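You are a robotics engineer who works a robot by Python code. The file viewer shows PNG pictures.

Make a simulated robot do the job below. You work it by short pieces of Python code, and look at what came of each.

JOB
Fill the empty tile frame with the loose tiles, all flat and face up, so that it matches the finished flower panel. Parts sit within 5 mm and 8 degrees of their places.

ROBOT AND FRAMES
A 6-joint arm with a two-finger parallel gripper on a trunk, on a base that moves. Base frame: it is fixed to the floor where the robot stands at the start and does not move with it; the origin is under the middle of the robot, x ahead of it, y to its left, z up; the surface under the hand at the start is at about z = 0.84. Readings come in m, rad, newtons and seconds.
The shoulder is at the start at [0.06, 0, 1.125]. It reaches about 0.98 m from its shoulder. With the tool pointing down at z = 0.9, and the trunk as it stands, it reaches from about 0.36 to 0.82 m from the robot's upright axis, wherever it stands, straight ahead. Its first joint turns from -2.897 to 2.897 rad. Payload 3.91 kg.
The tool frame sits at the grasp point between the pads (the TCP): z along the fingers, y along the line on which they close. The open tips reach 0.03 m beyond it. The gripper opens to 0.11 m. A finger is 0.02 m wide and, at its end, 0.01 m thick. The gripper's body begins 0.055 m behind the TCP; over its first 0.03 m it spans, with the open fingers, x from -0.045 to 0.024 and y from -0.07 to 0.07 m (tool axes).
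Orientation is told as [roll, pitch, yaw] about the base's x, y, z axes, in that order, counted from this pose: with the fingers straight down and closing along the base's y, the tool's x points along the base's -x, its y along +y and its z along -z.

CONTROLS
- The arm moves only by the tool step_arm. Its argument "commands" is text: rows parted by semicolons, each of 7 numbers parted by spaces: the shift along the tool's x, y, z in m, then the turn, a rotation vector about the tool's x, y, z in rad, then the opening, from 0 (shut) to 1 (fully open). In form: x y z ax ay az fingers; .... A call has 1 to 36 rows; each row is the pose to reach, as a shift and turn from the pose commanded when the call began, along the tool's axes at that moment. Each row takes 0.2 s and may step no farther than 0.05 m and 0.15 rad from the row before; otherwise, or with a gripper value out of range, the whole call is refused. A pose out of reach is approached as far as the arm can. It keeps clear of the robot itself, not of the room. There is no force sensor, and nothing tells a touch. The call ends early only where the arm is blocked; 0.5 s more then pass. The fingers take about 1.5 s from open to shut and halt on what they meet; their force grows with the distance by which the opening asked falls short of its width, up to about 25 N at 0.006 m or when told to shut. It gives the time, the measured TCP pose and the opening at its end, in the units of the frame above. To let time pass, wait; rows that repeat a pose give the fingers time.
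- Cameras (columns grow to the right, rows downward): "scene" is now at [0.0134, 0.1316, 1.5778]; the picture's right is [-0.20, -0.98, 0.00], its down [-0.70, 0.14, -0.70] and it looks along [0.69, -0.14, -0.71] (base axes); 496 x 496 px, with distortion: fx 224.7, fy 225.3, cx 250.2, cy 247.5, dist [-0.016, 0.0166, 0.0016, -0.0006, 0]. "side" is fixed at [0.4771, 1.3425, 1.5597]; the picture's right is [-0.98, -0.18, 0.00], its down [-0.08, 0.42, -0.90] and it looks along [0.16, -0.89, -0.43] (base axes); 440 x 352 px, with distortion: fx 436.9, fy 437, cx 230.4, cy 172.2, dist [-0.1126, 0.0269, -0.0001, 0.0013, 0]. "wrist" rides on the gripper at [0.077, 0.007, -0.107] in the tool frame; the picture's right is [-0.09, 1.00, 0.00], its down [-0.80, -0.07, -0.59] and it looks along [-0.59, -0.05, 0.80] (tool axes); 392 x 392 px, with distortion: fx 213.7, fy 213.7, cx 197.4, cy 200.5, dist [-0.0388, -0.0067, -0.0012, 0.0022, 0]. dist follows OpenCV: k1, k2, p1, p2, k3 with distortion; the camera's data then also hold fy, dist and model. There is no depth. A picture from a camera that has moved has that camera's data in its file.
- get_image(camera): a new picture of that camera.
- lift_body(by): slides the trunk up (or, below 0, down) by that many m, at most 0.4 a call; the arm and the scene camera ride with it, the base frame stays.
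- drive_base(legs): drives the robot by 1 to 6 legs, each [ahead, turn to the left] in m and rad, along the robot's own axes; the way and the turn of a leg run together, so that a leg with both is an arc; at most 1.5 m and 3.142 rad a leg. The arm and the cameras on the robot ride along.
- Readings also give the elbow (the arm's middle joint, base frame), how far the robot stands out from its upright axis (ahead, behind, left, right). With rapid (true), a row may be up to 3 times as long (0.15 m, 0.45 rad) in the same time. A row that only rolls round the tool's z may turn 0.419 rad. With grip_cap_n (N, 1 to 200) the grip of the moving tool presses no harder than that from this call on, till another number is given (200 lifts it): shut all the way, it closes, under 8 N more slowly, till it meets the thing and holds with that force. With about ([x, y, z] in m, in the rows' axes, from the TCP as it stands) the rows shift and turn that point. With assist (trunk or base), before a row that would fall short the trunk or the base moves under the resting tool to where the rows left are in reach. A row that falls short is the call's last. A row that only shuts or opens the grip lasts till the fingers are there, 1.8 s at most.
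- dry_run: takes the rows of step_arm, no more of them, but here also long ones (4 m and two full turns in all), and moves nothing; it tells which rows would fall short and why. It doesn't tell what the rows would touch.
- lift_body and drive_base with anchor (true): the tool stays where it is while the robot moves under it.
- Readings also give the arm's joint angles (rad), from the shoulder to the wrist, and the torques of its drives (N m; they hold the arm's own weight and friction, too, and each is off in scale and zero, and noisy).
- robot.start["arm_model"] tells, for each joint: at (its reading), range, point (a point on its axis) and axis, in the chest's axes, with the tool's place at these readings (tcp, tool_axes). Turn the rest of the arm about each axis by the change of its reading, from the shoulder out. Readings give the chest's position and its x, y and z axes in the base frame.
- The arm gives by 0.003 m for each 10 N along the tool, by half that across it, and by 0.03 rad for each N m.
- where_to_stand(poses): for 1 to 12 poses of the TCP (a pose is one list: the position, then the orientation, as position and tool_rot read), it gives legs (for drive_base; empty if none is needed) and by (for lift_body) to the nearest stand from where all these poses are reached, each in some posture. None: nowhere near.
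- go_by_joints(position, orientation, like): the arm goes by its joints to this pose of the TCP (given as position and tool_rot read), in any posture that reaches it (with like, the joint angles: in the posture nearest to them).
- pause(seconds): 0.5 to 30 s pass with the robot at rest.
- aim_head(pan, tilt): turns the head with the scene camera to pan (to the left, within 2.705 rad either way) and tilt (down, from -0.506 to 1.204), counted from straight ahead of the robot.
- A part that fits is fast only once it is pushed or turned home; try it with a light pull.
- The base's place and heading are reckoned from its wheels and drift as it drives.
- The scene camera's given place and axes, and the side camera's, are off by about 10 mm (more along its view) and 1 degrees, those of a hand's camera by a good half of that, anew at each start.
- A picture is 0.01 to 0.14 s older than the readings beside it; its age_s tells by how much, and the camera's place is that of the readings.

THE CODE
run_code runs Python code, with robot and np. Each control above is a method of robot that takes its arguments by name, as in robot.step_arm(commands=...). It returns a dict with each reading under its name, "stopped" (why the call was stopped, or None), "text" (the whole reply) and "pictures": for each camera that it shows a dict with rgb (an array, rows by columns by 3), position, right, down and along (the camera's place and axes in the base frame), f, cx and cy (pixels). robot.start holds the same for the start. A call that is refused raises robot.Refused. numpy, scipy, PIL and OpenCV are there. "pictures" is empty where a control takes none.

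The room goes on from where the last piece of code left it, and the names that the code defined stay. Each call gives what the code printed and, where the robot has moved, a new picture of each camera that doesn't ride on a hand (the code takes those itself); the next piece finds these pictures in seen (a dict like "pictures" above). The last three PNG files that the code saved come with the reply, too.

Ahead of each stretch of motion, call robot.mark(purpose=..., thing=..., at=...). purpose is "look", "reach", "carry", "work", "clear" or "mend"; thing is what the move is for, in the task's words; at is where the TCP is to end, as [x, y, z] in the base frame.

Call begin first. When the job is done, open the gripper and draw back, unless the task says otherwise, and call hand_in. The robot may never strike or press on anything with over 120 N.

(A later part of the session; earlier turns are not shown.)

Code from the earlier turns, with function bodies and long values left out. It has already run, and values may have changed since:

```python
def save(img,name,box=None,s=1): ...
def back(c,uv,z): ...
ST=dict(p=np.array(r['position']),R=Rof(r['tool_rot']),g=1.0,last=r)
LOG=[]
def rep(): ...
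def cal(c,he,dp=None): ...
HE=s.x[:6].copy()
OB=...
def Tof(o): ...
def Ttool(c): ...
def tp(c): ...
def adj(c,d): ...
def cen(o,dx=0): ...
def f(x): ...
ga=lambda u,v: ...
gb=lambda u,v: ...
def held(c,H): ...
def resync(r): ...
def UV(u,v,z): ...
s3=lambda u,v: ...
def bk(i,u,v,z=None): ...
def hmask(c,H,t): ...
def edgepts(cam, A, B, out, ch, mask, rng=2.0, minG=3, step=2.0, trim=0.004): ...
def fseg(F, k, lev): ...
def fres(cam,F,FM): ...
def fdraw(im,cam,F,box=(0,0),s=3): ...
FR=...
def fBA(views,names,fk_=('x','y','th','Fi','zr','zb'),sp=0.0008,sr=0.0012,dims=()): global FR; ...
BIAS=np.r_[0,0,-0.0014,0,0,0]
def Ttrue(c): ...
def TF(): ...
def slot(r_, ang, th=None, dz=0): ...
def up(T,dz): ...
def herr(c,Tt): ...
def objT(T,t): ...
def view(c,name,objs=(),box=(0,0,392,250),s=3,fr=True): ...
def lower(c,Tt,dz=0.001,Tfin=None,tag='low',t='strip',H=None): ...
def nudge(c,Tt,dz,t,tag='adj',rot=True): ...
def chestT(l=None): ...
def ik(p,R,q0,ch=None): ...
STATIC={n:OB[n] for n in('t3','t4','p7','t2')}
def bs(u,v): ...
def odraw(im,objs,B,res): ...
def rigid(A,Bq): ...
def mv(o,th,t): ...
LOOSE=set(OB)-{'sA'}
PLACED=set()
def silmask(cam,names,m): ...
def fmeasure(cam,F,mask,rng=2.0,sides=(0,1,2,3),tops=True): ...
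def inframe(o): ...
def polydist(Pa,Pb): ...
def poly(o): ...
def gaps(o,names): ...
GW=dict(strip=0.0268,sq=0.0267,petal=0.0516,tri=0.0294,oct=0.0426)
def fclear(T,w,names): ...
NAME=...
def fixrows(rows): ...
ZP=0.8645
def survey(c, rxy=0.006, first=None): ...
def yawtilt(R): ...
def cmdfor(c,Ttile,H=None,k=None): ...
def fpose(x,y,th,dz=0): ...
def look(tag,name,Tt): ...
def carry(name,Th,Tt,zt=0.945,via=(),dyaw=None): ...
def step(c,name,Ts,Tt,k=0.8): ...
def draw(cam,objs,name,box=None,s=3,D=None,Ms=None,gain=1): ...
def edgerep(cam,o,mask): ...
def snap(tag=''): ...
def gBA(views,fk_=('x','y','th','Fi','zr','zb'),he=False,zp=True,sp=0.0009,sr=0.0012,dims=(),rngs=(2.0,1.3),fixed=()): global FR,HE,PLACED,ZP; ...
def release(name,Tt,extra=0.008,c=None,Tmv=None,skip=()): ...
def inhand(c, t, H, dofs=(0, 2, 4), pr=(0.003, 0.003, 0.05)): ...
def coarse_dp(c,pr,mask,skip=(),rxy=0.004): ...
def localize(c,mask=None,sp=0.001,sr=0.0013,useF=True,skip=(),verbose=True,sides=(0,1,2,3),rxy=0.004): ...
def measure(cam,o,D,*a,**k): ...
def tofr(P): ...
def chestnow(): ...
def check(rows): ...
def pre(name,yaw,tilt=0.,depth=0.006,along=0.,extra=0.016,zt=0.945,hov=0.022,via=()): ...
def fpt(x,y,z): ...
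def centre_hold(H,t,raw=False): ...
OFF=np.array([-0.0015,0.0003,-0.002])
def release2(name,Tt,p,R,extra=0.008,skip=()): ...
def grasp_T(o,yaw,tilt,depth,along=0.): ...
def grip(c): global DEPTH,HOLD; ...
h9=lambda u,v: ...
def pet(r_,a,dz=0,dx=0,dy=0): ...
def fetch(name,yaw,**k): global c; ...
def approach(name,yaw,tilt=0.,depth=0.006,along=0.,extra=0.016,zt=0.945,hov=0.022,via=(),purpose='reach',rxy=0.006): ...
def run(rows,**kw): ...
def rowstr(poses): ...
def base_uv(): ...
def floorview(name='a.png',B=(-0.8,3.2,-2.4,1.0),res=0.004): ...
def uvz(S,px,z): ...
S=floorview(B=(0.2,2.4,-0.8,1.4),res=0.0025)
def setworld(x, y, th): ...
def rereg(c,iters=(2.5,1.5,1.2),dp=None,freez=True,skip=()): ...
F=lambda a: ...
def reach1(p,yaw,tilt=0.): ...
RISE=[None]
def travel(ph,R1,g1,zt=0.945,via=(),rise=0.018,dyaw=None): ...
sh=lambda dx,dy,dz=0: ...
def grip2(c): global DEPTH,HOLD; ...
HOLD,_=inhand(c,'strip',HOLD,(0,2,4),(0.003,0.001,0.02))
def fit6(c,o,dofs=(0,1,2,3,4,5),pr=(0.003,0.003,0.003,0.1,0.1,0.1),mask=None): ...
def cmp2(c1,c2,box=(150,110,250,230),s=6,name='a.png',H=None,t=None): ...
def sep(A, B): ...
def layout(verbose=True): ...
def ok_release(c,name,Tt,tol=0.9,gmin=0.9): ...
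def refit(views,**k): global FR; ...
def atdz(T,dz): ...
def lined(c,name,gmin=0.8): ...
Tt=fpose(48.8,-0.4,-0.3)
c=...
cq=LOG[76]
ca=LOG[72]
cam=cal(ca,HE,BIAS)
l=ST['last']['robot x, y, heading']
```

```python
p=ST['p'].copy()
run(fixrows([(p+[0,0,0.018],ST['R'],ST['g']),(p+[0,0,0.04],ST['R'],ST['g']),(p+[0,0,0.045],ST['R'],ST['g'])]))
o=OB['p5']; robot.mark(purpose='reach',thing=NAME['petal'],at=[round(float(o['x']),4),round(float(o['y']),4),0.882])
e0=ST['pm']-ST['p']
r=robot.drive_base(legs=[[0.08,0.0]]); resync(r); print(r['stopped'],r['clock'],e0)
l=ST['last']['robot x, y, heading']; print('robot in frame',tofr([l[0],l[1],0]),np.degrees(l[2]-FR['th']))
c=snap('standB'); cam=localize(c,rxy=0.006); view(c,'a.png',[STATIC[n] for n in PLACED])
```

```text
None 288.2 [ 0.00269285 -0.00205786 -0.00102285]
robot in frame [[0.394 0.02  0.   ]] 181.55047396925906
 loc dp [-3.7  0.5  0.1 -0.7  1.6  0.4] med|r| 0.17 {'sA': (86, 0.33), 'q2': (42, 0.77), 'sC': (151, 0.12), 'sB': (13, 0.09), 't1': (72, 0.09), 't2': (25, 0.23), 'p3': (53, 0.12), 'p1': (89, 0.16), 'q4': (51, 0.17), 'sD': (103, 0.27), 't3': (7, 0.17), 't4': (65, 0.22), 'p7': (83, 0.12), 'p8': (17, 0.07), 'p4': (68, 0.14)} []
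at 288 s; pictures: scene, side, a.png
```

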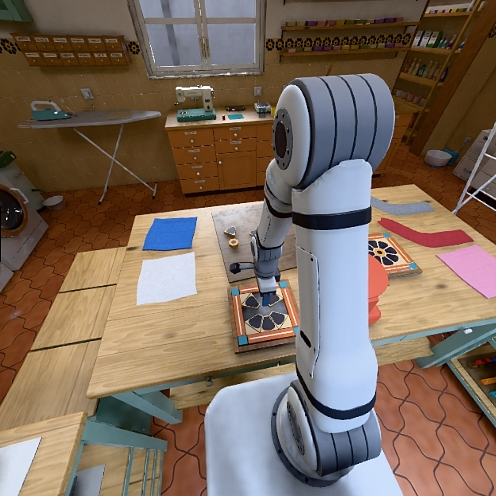

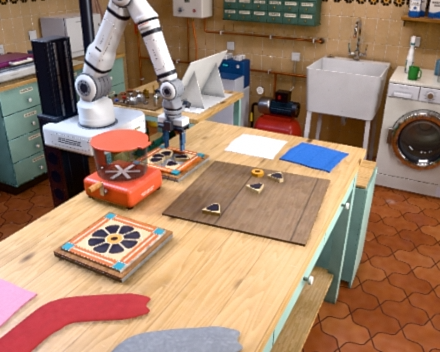

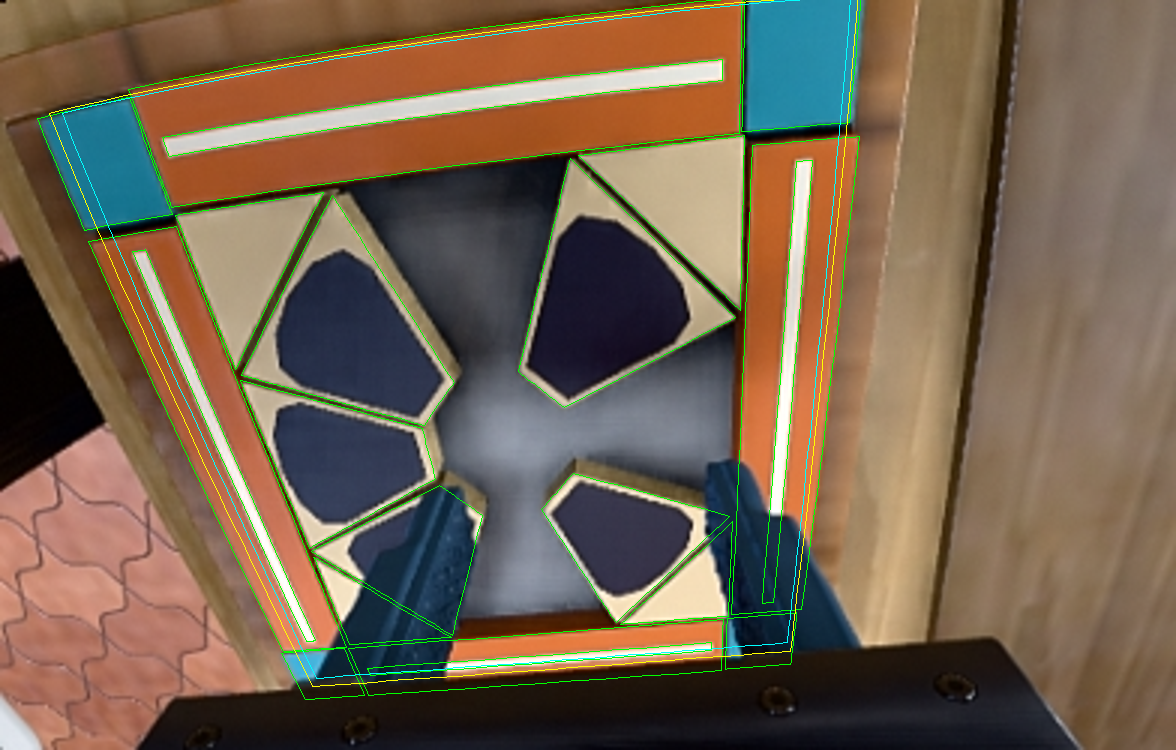

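```python
setworld(FR['x']+0.0037,FR['y']-0.0005,FR['th']); rereg(c,(1.5,1.2))
OFF[:]=[0.0005,-0.0005,-0.0013]
LAY=layout()
RISE[0]=0.
c=approach('p5',OB['p5']['th']+np.pi/2,depth=0.0100,zt=0.925); rep()
```

```text
rereg [-0.4  0.1 -0.3  0.8] med 0.17 {'sA': 86, 'q2': 42, 'sC': 151, 'sB': 13, 't1': 72, 't2': 25, 'p3': 54, 'p1': 89, 'q4': 52, 'sD': 103, 't3': 8, 't4': 65, 'p7': 83, 'p8': 18, 'p4': 68}
 rereg [ 0.   0.  -0.1  0.9] med 0.18 {'sA': 86, 'q2': 42, 'sC': 151, 'sB': 13, 't1': 72, 't2': 25, 'p3': 53, 'p1': 89, 'q4': 51, 'sD': 103, 't3': 7, 't4': 65, 'p7': 83, 'p8': 18, 'p4': 68}
  p6 [-49.7  -0.4 180. ] {'p3': 2.1, 'sA': 1.8, 't2': 3.9, 'p1': 2.5, 't1': 3.7} {'oc': 1.8}
  p5 [-0.5 49.7 89.9] {'sB': 1.7, 'p3': 1.7, 't3': 2.9, 't2': 3.1, 'p8': 1.7} {'oc': 2.5}
  p2 [ -0.3 -50.  -90.1] {'t4': 3.1, 'sC': 1.5, 'p7': 1.4, 'p1': 1.3, 't1': 3.2} {'oc': 2.7}
  oc [-0.6 -0.  -0. ] {'p3': 2.1, 'p7': 1.9, 'p4': 1.9, 'p1': 2.6, 'p8': 2.2} {'p6': 1.8, 'p5': 2.5, 'p2': 2.7}
 finger room [(114.6, 'oc'), (46.9, 'p2')]
tool [0.572  0.0134 0.9036] rpy [0.0048 0.0031 2.5808] vs cmd mm [ 0.6 -1.  -0.4] mrad [-5.7 -0.  -1.4] w 0.0679
 survey dp [-0.6  0.1 -1.7 -0.1  0.1  0.6] dz 0.07 {'p2': (145, 0.11), 'p5': (138, 0.13)}
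 found petal (0.5708,0.0139,0.8584) 58.1deg n=138 rms=0.13 moved [-1.1  0.   0.1]
t 291.4 p [0.5709 0.0135 0.9029] rpy [0.005, 0.003, 2.582] err mm [-0.5 -0.9 -1.1] mrad [-5.8  0.1 -0.2] w 0.0679 base [1.3282, -0.1967, 2.925] chest z 1.1287 q [0.054, 1.162, 0.0, 0.908, 0.005, 1.072, 0.284]
at 291 s; pictures: scene, side, a.png
```

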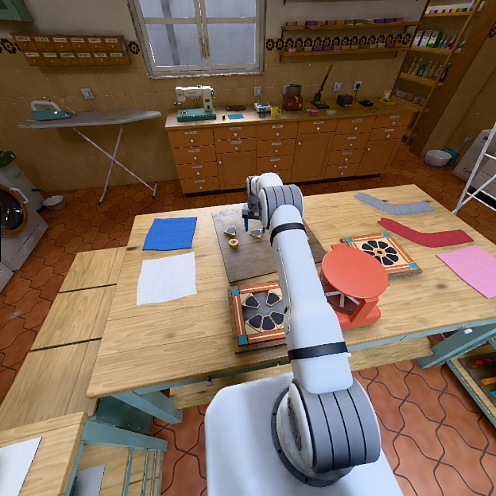

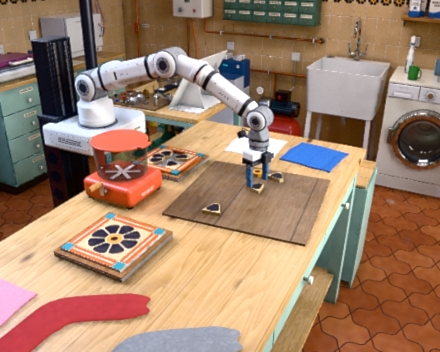

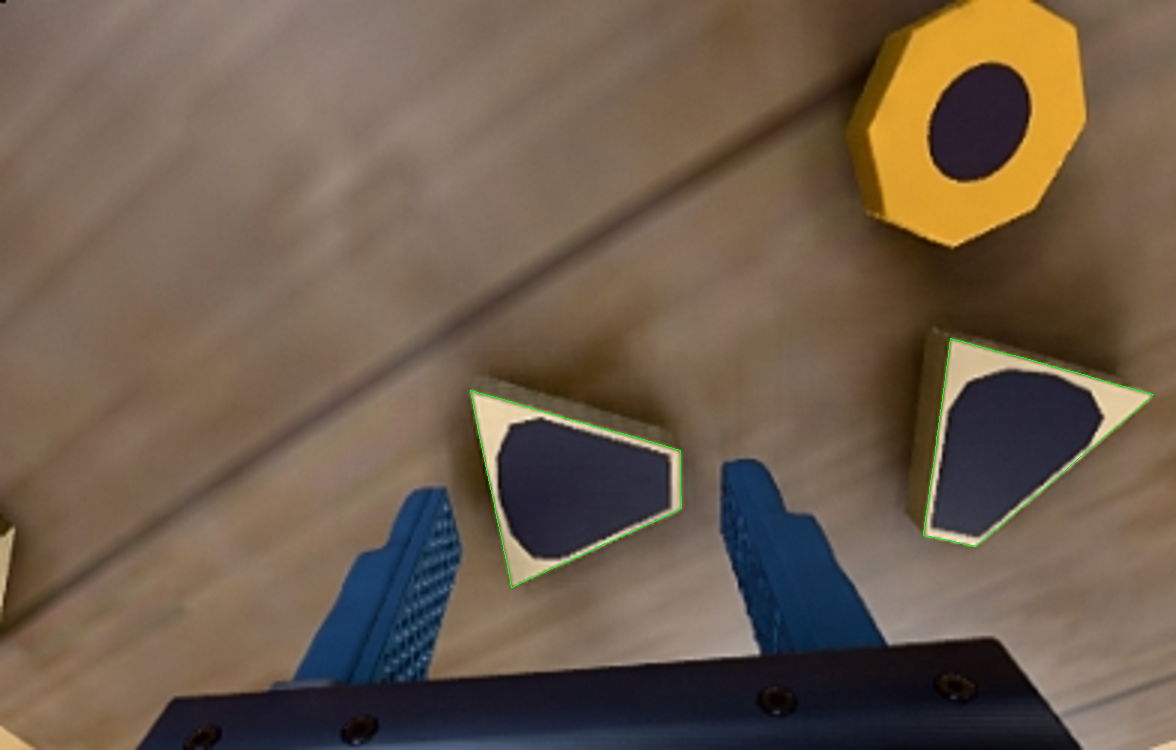

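```python
c=grip(c); rep(); assert abs(ST['w']-GW['petal'])<0.002 and 9<DEPTH<13 and abs(HOLD[1,3])<0.002
v=LAY['p5']; Tt=fpose(*v)
c=carry('p5',fpose(v[0]-0.8,v[1],v[2],19),Tt,zt=0.92); rep()
cmp2(LOG[-2],LOG[-1],box=(140,110,250,230),s=5,H=HOLD,t='petal',name='b.png')
```

```text
tool [0.5724 0.0144 0.8822] rpy [-0.0045  0.0032  2.5806] vs cmd mm [ 1.8 -0.2 -1.6] mrad [-0.8 -5.1 -4.3] w 0.0509
 survey dp [-1.2  0.3 -0.7  0.6  0.4  0.7] dz 0.41 {'p2': (131, 0.11), 'p5': (109, 0.17)}
 gripped petal (0.5719,0.0146,0.8584) 57.9deg n=109 rms=0.17 free z 0.8581 in hand mm [ 0.6 -0.1 23.1] yaw off 0.0 depth 10.6
t 293.5 p [0.57   0.0151 0.8828] rpy [-0.005, 0.002, 2.582] err mm [-0.5  0.4 -1. ] mrad [ 0.3 -4.3 -2.9] w 0.0509 base [1.3282, -0.1967, 2.925] chest z 1.1287 q [0.054, 1.197, 0.0, 0.894, -0.003, 1.052, 0.29]
 loc dp [ 2.4  0.9 -2.   2.3  0.2 -2.2] med|r| 0.15 {'sC': (75, 0.2), 'sB': (81, 0.2), 't1': (24, 0.09), 't2': (9, 0.25), 'p3': (10, 0.06), 'p1': (46, 0.16), 'q3': (60, 0.36), 'sD': (150, 0.13), 't3': (85, 0.14), 't4': (83, 0.19), 'p7': (107, 0.18), 'p8': (90, 0.11), 'p4': (116, 0.06)} []
 held tile off target (frame axes) mm [ 0.61  0.2  18.51] mrad [ 0.3  0.6 -2.2]
 seen-cmd [ 1.9 -0.7 -1.8] held at [ 0.1 49.9 89.8] slip [ 0.1 -0.1  0.1] gaps {'sB': 1.5, 'p3': 2.2, 't3': 2.6, 't2': 4.1, 'p8': 1.2} w 0.0509 tq -15.08
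t 296.3 p [ 0.9538 -0.0728  0.9065] rpy [-0.004, 0.002, 2.894] err mm [ 0.8 -0.4 -1.1] mrad [-0.6  0.8 -1.2] w 0.0509 base [1.3282, -0.1967, 2.925] chest z 1.1287 q [0.106, 0.482, 0.0, 2.445, -0.014, 0.216, -0.063]
at 296 s; pictures: scene, side, c.png, b.png
```

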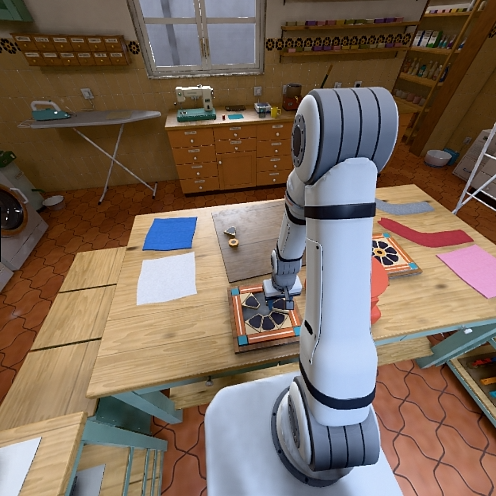

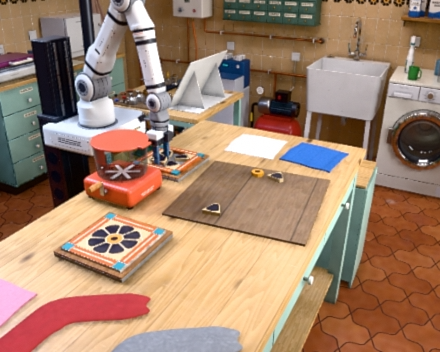

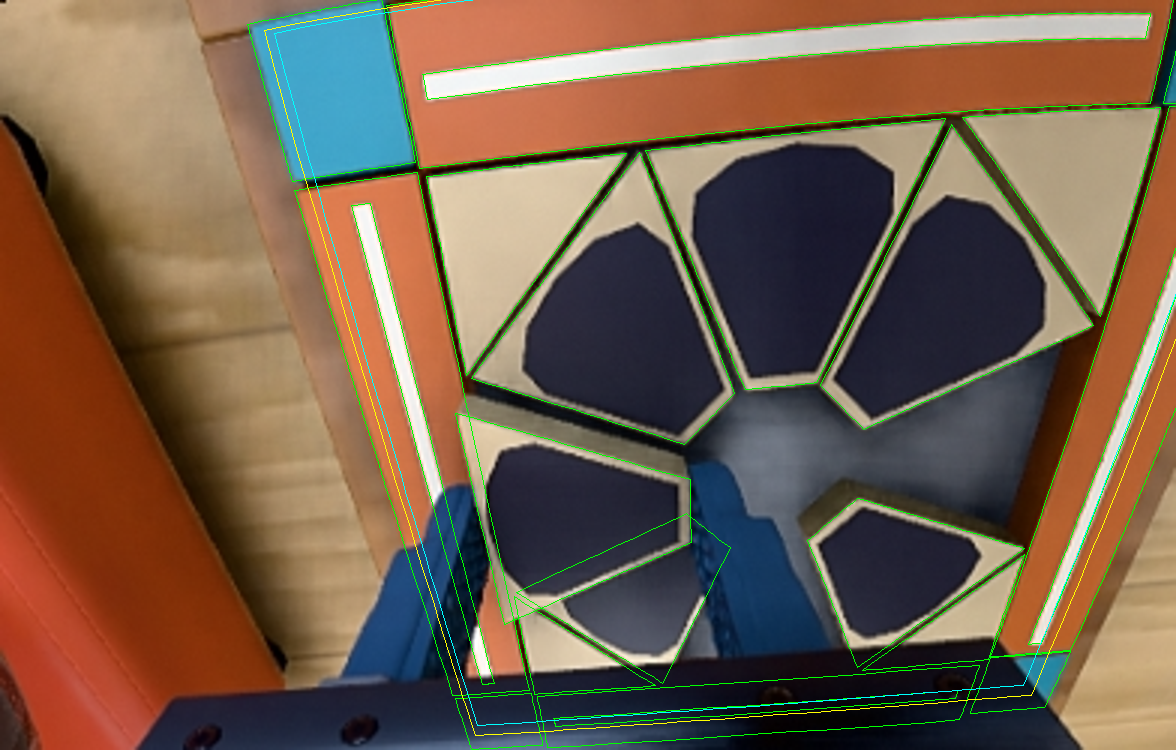

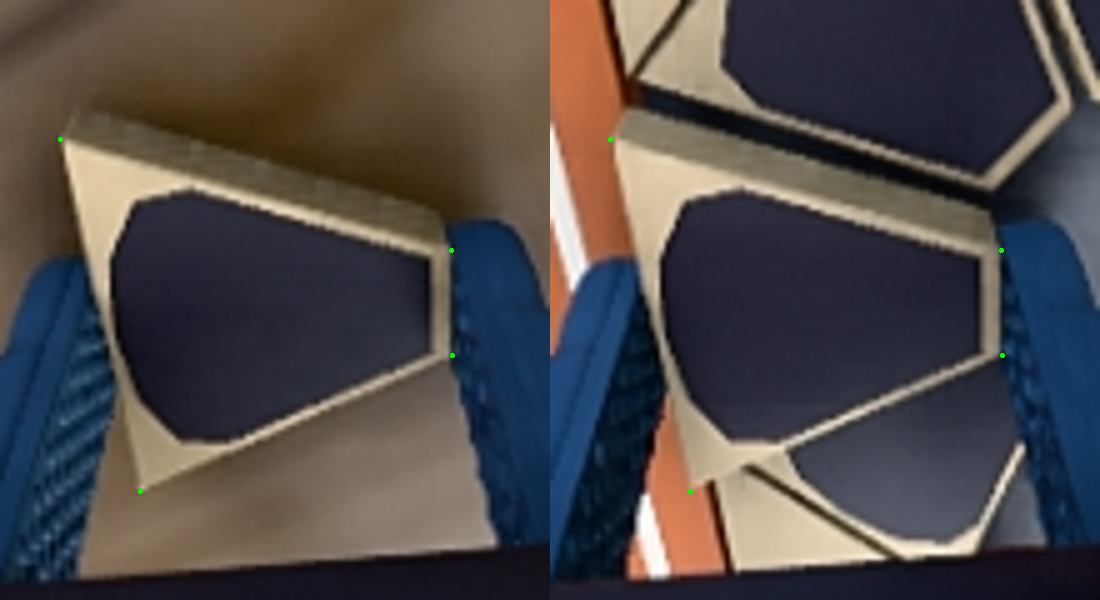

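```python
c=step(c,'p5',[atdz(Tt,16),atdz(Tt,15),atdz(Tt,DEPTH+0.7)],Tt,k=0.65); rep()
if ok_release(c,'p5',Tt,1.1,0.7) and (objT(Ttrue(c)@HOLD,'petal')['z']-ZP)<0.0125: c=release2('p5',Tt,None,ST['R'])
```

```text
loc dp [ 2.4  0.9 -1.2  3.4  1.5 -2. ] med|r| 0.15 {'sC': (62, 0.19), 'sB': (81, 0.2), 't1': (17, 0.11), 't2': (8, 0.22), 'p3': (7, 0.03), 'p1': (43, 0.11), 'q3': (57, 0.36), 'sD': (132, 0.15), 't3': (88, 0.15), 't4': (71, 0.25), 'p7': (112, 0.17), 'p8': (79, 0.11), 'p4': (121, 0.11)} []
 held tile off target (frame axes) mm [ 0.31  0.47 10.71] mrad [-0.1 -1.1 -2.5]
 seen-cmd [ 1.8 -0.2 -2.2] held at [-0.1 50.2 89.8] slip [ 0.1 -0.  -0. ] gaps {'sB': 1.2, 'p3': 2.1, 't3': 2.9, 't2': 3.8, 'p8': 1.6} w 0.0509 tq -16.15
t 297.3 p [ 0.9529 -0.0743  0.8987] rpy [-0.004, 0.002, 2.894] err mm [ 0.  -1.8 -1.5] mrad [-0.3  1.1 -2.6] w 0.0509 base [1.3282, -0.1967, 2.925] chest z 1.1287 q [0.108, 0.504, 0.0, 2.443, -0.016, 0.197, -0.063]
 check: min gap 1.2 dz 10.7 off 0.6
 loc dp [ 2.3  1.  -1.2  3.3  1.3 -2. ] med|r| 0.14 {'sC': (62, 0.2), 'sB': (96, 0.21), 't1': (17, 0.08), 't2': (14, 0.19), 'p3': (39, 0.05), 'p1': (41, 0.12), 'q3': (57, 0.4), 'sD': (132, 0.14), 't3': (88, 0.12), 't4': (71, 0.25), 'p7': (111, 0.16), 'p8': (108, 0.11), 'p4': (121, 0.12)} []
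 released p5 petal (0.9554,-0.0725,0.8643) 75.8deg n=144 rms=0.16 in frame [-0.2 50.3 89.8] target [-0.5 49.7 89.9] gaps {'sB': 1.1, 'p3': 2.1, 't3': 2.9, 't2': 3.8, 'p8': 1.7} free z 0.8638 tq -15.78
at 298 s; pictures: scene, side, c.png
```

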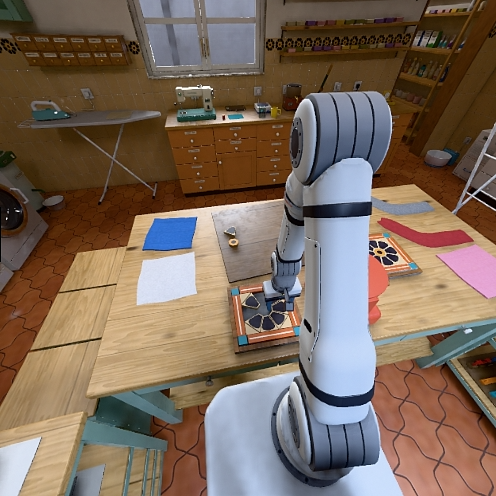

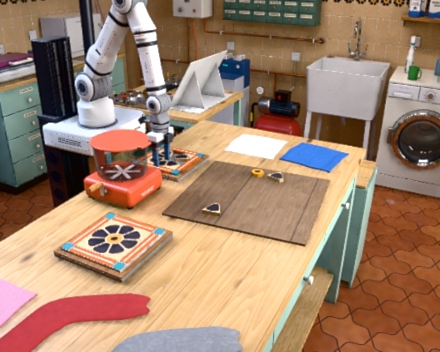

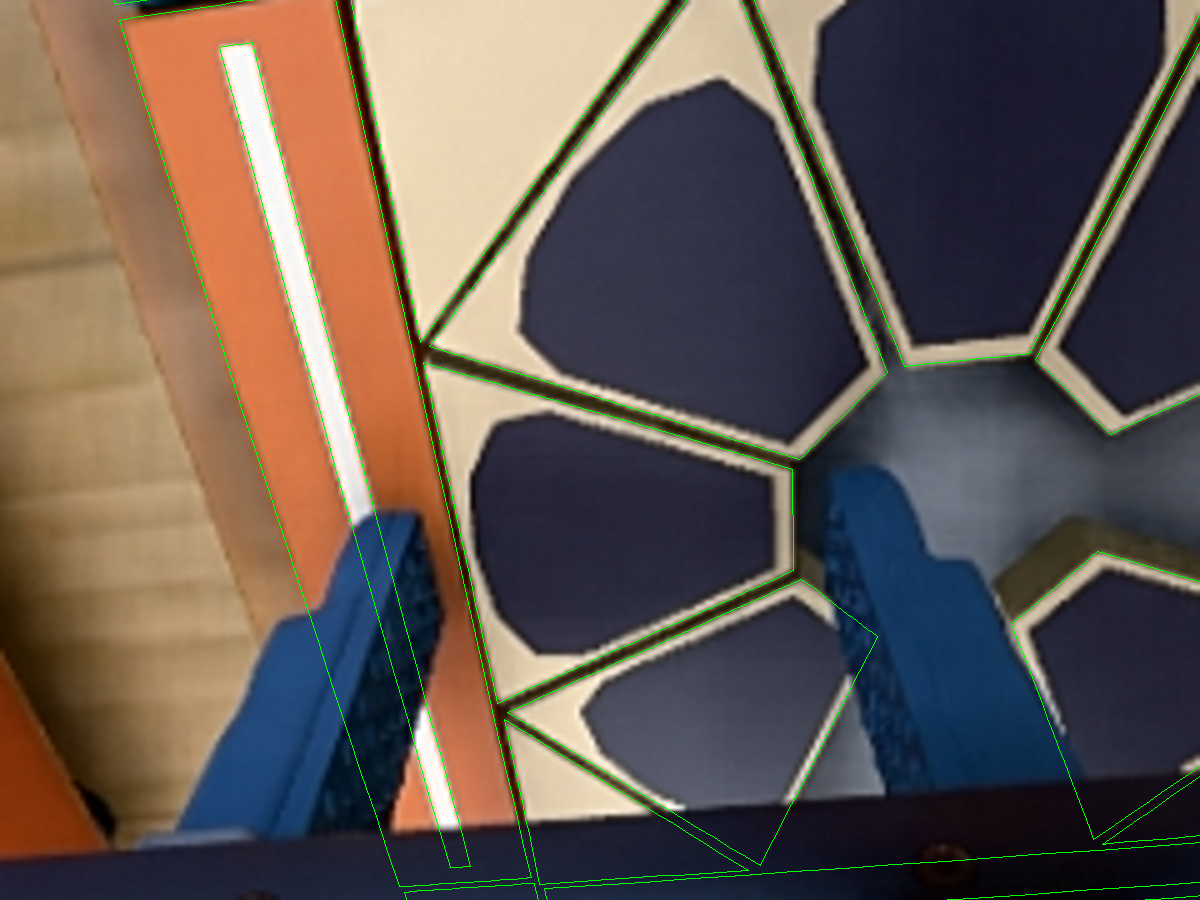

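```python
OFF[:]=[0.0012,-0.0004,-0.0016]
o=OB['p2']; T=grasp_T(o,o['th']-np.pi/2,0,0.010); ch=ST['last']['chest position']; l=ST['last']['robot x, y, heading']
shd=np.array([l[0]+0.06*np.cos(l[2]),l[1]+0.06*np.sin(l[2])]); print('from shoulder',np.linalg.norm(T[:2,3]-shd))
t=reach1(T[:3,3],o['th']-np.pi/2); print(t); assert 'every row' in t
c=approach('p2',o['th']-np.pi/2,depth=0.0103,zt=0.92); rep()
```

```text
from shoulder 0.76771528202513
every row is in reach
 finger room [(81.8, 'oc'), (18.5, 'oc')]
tool [ 0.5096 -0.0797  0.9009] rpy [ 3.3000e-03  2.0000e-04 -2.4444e+00] vs cmd mm [ 1.9  0.2 -2.9] mrad [-2.4 -2.3 -0. ] w 0.0678
 survey dp [-0.3  0.2 -1.2 -0.2  1.3  0.7] dz 0.23 {'oc': (119, 0.32), 'p2': (140, 0.17)}
 found petal (0.5090,-0.0801,0.8584) -50.0deg n=140 rms=0.17 moved [0.1 0.3 0. ]
t 301.2 p [ 0.509  -0.0794  0.9008] rpy [0.002, -0.002, -2.443] err mm [ 1.3  0.6 -2.9] mrad [-2.8  0.2  1.4] w 0.0678 base [1.3282, -0.1967, 2.925] chest z 1.1287 q [-0.086, 1.379, 0.0, 0.459, 0.003, 1.304, -0.831]
at 301 s; pictures: scene, side, a.png
```

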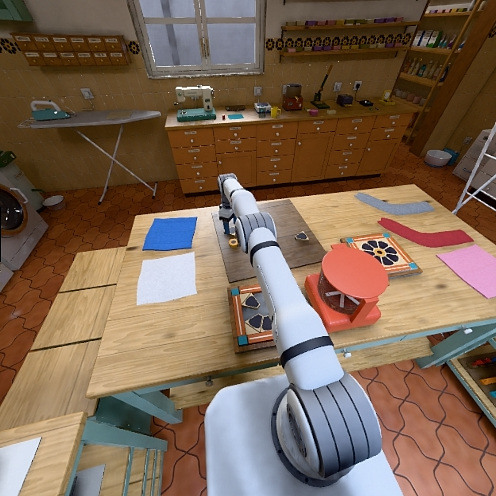

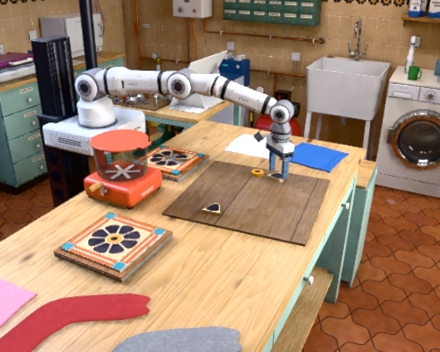

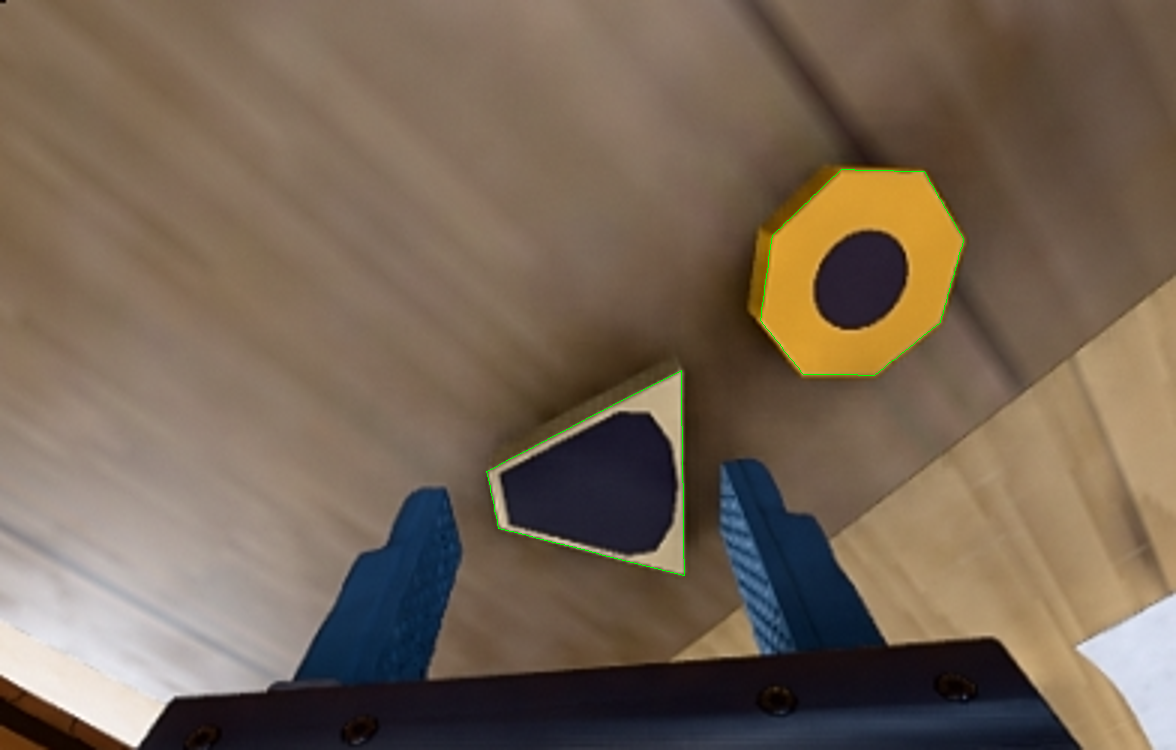

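```python
c=grip(c); rep(); assert abs(ST['w']-GW['petal'])<0.002 and 9<DEPTH<13 and abs(HOLD[1,3])<0.002
LAY=layout(); v=LAY['p2']; Tt=fpose(*v)
c=carry('p2',fpose(v[0]-0.8,v[1],v[2],19),Tt,zt=0.92); rep()
cmp2(LOG[-2],LOG[-1],box=(140,110,250,230),s=5,H=HOLD,t='petal',name='b.png')
```

```text
tool [ 0.5085 -0.0779  0.8824] rpy [ 5.4000e-03  6.0000e-04 -2.4444e+00] vs cmd mm [ 0.9  2.2 -2.2] mrad [-5.1 -4.5 -0.2] w 0.0508
 survey dp [ 0.2 -0.5 -0.8  1.1  1.3  0.7] dz -0.34 {'p2': (101, 0.11)}
 gripped petal (0.5089,-0.0780,0.8584) -49.9deg n=101 rms=0.11 free z 0.8586 in hand mm [ 0.3 -0.3 23.2] yaw off 0.1 depth 10.4
t 303.3 p [ 0.5089 -0.0788  0.8843] rpy [0.002, 0.0, -2.443] err mm [ 1.4  1.3 -0.3] mrad [-2.8 -1.8  1.2] w 0.0508 base [1.3282, -0.1967, 2.925] chest z 1.1287 q [-0.084, 1.426, 0.0, 0.41, 0.003, 1.307, -0.833]
  p6 [-49.6  -0.3 180. ] {'p3': 2.0, 'sA': 1.9, 't2': 3.9, 'p1': 2.5, 't1': 3.8} {'oc': 1.8}
  p2 [ -0.3 -49.9 -90.1] {'t4': 3.0, 'sC': 1.5, 'p7': 1.3, 'p1': 1.4, 't1': 3.2} {'oc': 2.7}
  oc [-0.6  0.1 -0. ] {'p3': 2.1, 'p7': 2.0, 'p4': 1.9, 'p5': 2.9, 'p1': 2.7, 'p8': 2.1} {'p6': 1.8, 'p2': 2.7}
 loc dp [ 0.8  0.7 -1.8  1.2  2.  -1.1] med|r| 0.15 {'sC': (84, 0.16), 'sB': (76, 0.25), 't1': (8, 0.16), 't2': (19, 0.2), 'p3': (35, 0.11), 'p1': (15, 0.24), 'q4': (45, 0.15), 'sD': (140, 0.11), 't3': (71, 0.06), 't4': (87, 0.36), 'p7': (76, 0.17), 'p8': (100, 0.16), 'p4': (111, 0.12), 'p5': (83, 0.11)} []
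 held tile off target (frame axes) mm [-0.35  2.06 17.15] mrad [-4.1  3.6 -1.1]
 seen-cmd [ 2.2  1.6 -3.4] held at [ -0.7 -47.9 -90.2] slip [-0.   0.  -0.1] gaps {'t4': 3.9, 'sC': 3.6, 'p7': 0.8, 'p1': 0.2, 't1': 4.2} w 0.0508 tq -15.58
t 306.6 p [ 0.9295 -0.1677  0.9046] rpy [0.007, -0.005, 2.894] err mm [ 0.7  1.5 -3.5] mrad [-1.9  5.9  0.1] w 0.0508 base [1.3282, -0.1967, 2.925] chest z 1.1287 q [-0.176, 0.49, 0.0, 2.431, 0.028, 0.215, 0.178]
at 307 s; pictures: scene, side, c.png, b.png
```

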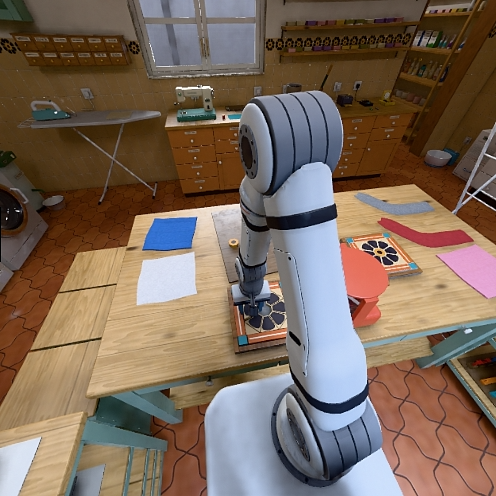

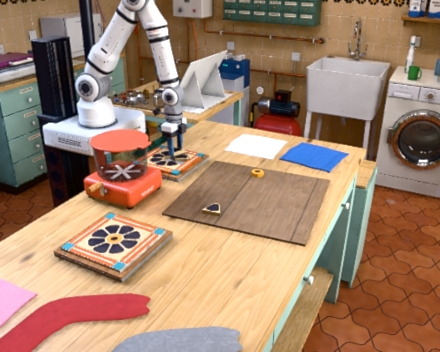

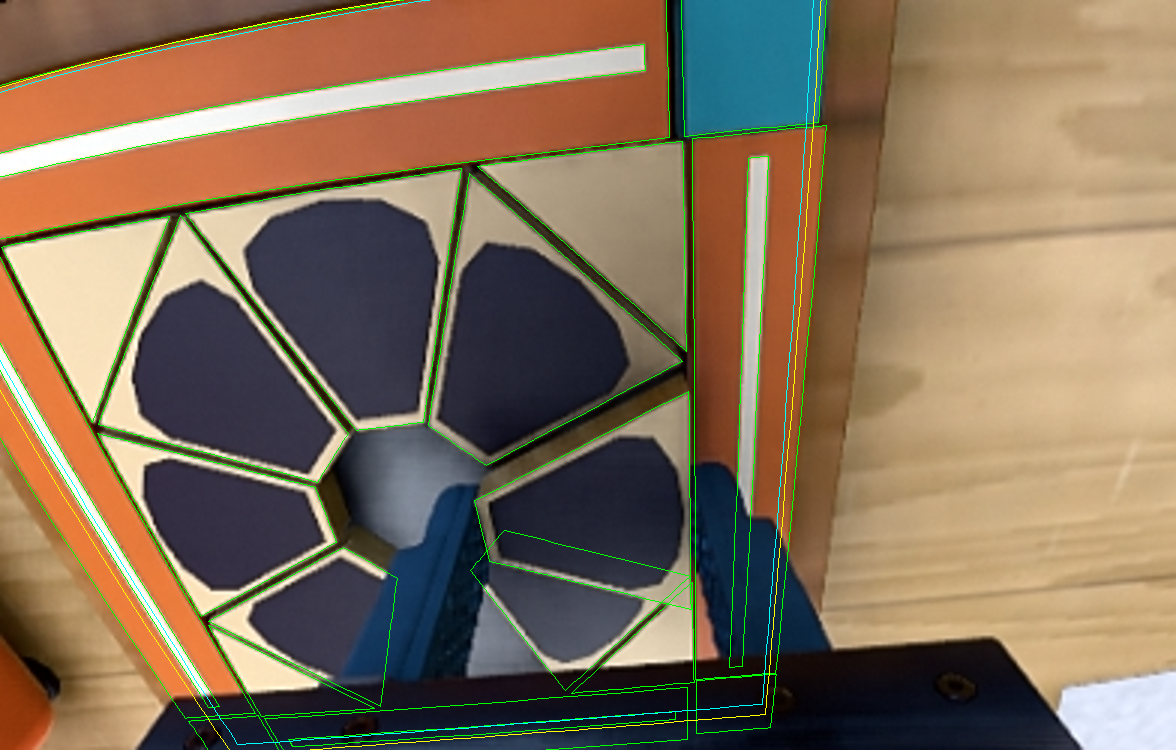

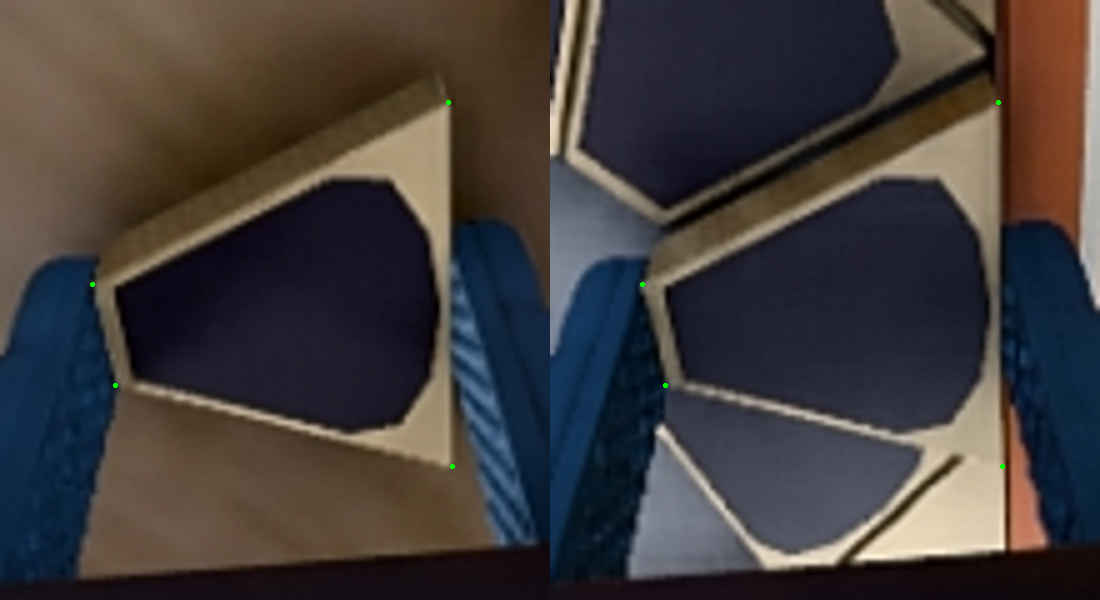

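```python
Tt=fpose(-0.3,-50.0,-90.1)
c=step(c,'p2',[atdz(Tt,17),atdz(Tt,15.6)],Tt,k=0.7); rep()
if lined(c,'p2',0.7):
    c=step(c,'p2',[atdz(Tt,14.8),atdz(Tt,DEPTH+0.8)],Tt,k=0.9); rep()
    if ok_release(c,'p2',Tt,1.1,0.6) and (objT(Ttrue(c)@HOLD,'petal')['z']-ZP)<0.0123: c=release2('p2',Tt,None,ST['R'])
```

```text
loc dp [-0.1  0.1 -0.9 -0.6  1.3 -0. ] med|r| 0.15 {'sC': (82, 0.2), 'sB': (71, 0.25), 't1': (9, 0.18), 't2': (16, 0.16), 'p3': (35, 0.11), 'p1': (11, 0.21), 'q4': (47, 0.16), 'sD': (142, 0.11), 't3': (66, 0.06), 't4': (88, 0.3), 'p7': (76, 0.19), 'p8': (100, 0.16), 'p4': (110, 0.15), 'p5': (82, 0.1)} []
 held tile off target (frame axes) mm [ 0.63 -0.59 14.85] mrad [ 3.1 -7.3 -1.1]
 seen-cmd [ 2.2  0.2 -3.7] held at [  0.3 -50.6 -90.2] slip [-0.  -0.1  0.1] gaps {'t4': 2.7, 'sC': 0.9, 'p7': 1.0, 'p1': 2.1, 't1': 4.2} w 0.0508 tq -15.51
t 307.4 p [ 0.9288 -0.1703  0.9028] rpy [0.001, 0.007, 2.893] err mm [ 0.   0.5 -3.2] mrad [-1.2 -4.  -1.6] w 0.0508 base [1.3282, -0.1967, 2.925] chest z 1.1287 q [-0.187, 0.499, 0.0, 2.424, 0.003, 0.223, 0.213]
 loc dp [ 1.8 -0.4 -0.9  0.   1.2 -0.4] med|r| 0.16 {'sC': (85, 0.2), 'sB': (66, 0.25), 't1': (8, 0.18), 't2': (14, 0.17), 'p3': (34, 0.11), 'p1': (11, 0.17), 'q4': (45, 0.19), 'sD': (138, 0.14), 't3': (64, 0.07), 't4': (91, 0.27), 'p7': (78, 0.2), 'p8': (102, 0.16), 'p4': (114, 0.12), 'p5': (83, 0.11)} []
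 held tile off target (frame axes) mm [-0.47  0.67 11.75] mrad [-4.2  2.8 -0.8]
 seen-cmd [ 1.9  1.  -2.9] held at [ -0.8 -49.3 -90.1] slip [-0.   0.1 -0.2] gaps {'t4': 3.6, 'sC': 2.1, 'p7': 1.5, 'p1': 0.7, 't1': 3.3} w 0.0508 tq -15.91
t 308.1 p [ 0.9287 -0.1694  0.9011] rpy [0.008, -0.004, 2.894] err mm [ 0.1  0.6 -1. ] mrad [-4.   0.9 -1.5] w 0.0508 base [1.3282, -0.1967, 2.925] chest z 1.1287 q [-0.18, 0.506, 0.0, 2.429, 0.028, 0.202, 0.182]
 check: min gap 0.7 dz 11.7 off 0.8
 loc dp [ 1.8 -0.5 -0.9  0.3  1.  -0.2] med|r| 0.15 {'sC': (95, 0.19), 'sB': (66, 0.24), 't1': (15, 0.11), 't2': (14, 0.17), 'p3': (30, 0.1), 'p1': (45, 0.25), 'q4': (47, 0.22), 'sD': (139, 0.11), 't3': (63, 0.05), 't4': (89, 0.26), 'p7': (107, 0.17), 'p8': (101, 0.14), 'p4': (114, 0.11), 'p5': (83, 0.11)} []
 released p2 petal (0.9310,-0.1689,0.8643) -103.4deg n=144 rms=0.23 in frame [ -0.6 -49.2 -89.4] target [ -0.3 -50.  -90.1] gaps {'t4': 3.2, 'sC': 1.9, 'p7': 0.9, 'p1': 0.6, 't1': 3.7} free z 0.8632 tq -15.58
at 309 s; pictures: scene, side, c.png
```

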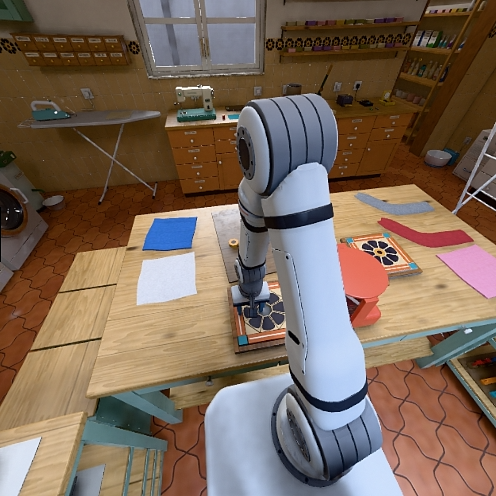

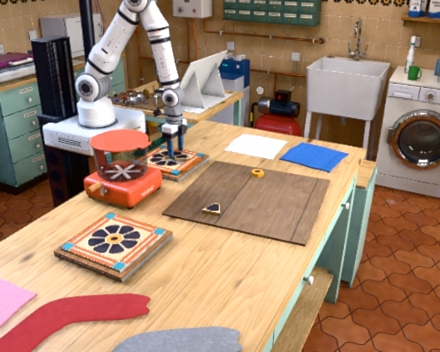

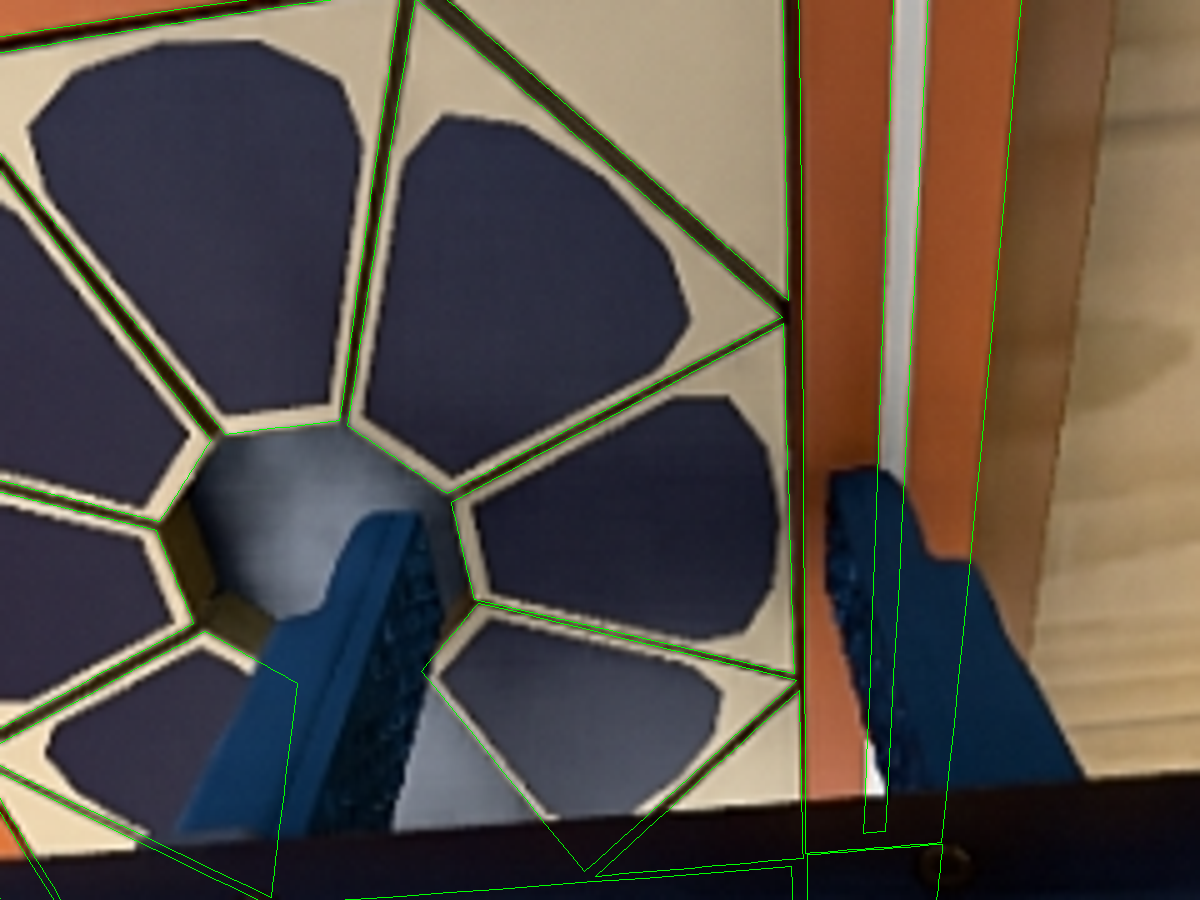

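```python
fetch('p6',OB['p6']['th']+np.pi/2,depth=0.0100,zt=0.92); assert 9<DEPTH<13 and abs(HOLD[1,3])<0.002
LAY=layout(); v=LAY['p6']; Tt=fpose(v[0]-0.3,v[1],v[2])
OFF[:]=[0.0018,0.0003,-0.0022]
c=carry('p6',atdz(Tt,19),Tt,zt=0.92,via=[fpt(-205,100,0.92)]); rep()
cmp2(LOG[-2],LOG[-1],box=(140,110,250,230),s=5,H=HOLD,t='petal',name='b.png')
```

```text
tool [0.6817 0.1957 0.9037] rpy [-6.0000e-04 -2.1000e-03  3.0415e+00] vs cmd mm [ 2.   0.5 -0.4] mrad [0.8 2.1 3.3] w 0.0674
 survey dp [-0.9  0.6 -1.3  1.8  0.8  0.2] dz 0.48 {'p6': (138, 0.22)}
 found petal (0.6781,0.1932,0.8584) 84.1deg n=138 rms=0.22 moved [-2.7 -1.6  0. ]
tool [0.6772 0.1935 0.8809] rpy [0.0036 0.007  3.0417] vs cmd mm [ 0.2  0.6 -2.7] mrad [-3.  -5.1  4.5] w 0.051
 survey dp [-0.4  0.   0.3 -0.1  0.5  0.6] dz 0.47 {'p6': (108, 0.15)}
 gripped petal (0.6784,0.1934,0.8584) 84.1deg n=108 rms=0.15 free z 0.8583 in hand mm [ 1.5 -0.2 22.8] yaw off -0.2 depth 10.9
  p6 [-49.8  -0.6 179.9] {'p3': 2.3, 'sA': 1.8, 't2': 4.1, 'p1': 2.3, 't1': 3.6} {'oc': 1.9}
  oc [-0.6  0.2 -0. ] {'p3': 1.9, 'p7': 2.1, 'p4': 2.0, 'p5': 2.8, 'p2': 2.1, 'p1': 2.7, 'p8': 2.1} {'p6': 1.9}
 loc dp [ 1.5  1.5 -1.   0.4  1.6 -2.1] med|r| 0.14 {'sA': (80, 0.35), 'q1': (62, 0.16), 'sB': (131, 0.15), 't1': (11, 0.14), 't2': (85, 0.07), 'p3': (77, 0.18), 'p1': (9, 0.14), 'sD': (77, 0.2), 't3': (82, 0.16), 't4': (22, 0.15), 'p7': (44, 0.19), 'p8': (107, 0.13), 'p4': (90, 0.1), 'p5': (116, 0.07)} []
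 held tile off target (frame axes) mm [-1.44  2.19 17.74] mrad [-0.4 -3.7 -0.8]
 seen-cmd [ 0.9  2.8 -3.5] held at [-51.5   1.6 179.8] slip [-0.1  0.1 -0.1] gaps {'p3': 0.9, 'sA': 0.0, 't2': 2.7, 'p1': 5.0, 't1': 6.5} w 0.051 tq -16.69
t 317.9 p [ 0.8933 -0.1105  0.9075] rpy [0.011, 0.005, -1.812] err mm [ 0.7  1.2 -0.8] mrad [-3.2 -6.6  2.1] w 0.051 base [1.3282, -0.1967, 2.925] chest z 1.1287 q [-0.037, 0.539, 0.0, 2.297, -0.017, 0.316, -1.494]
at 318 s; pictures: scene, side, a.png, c.png, b.png
```

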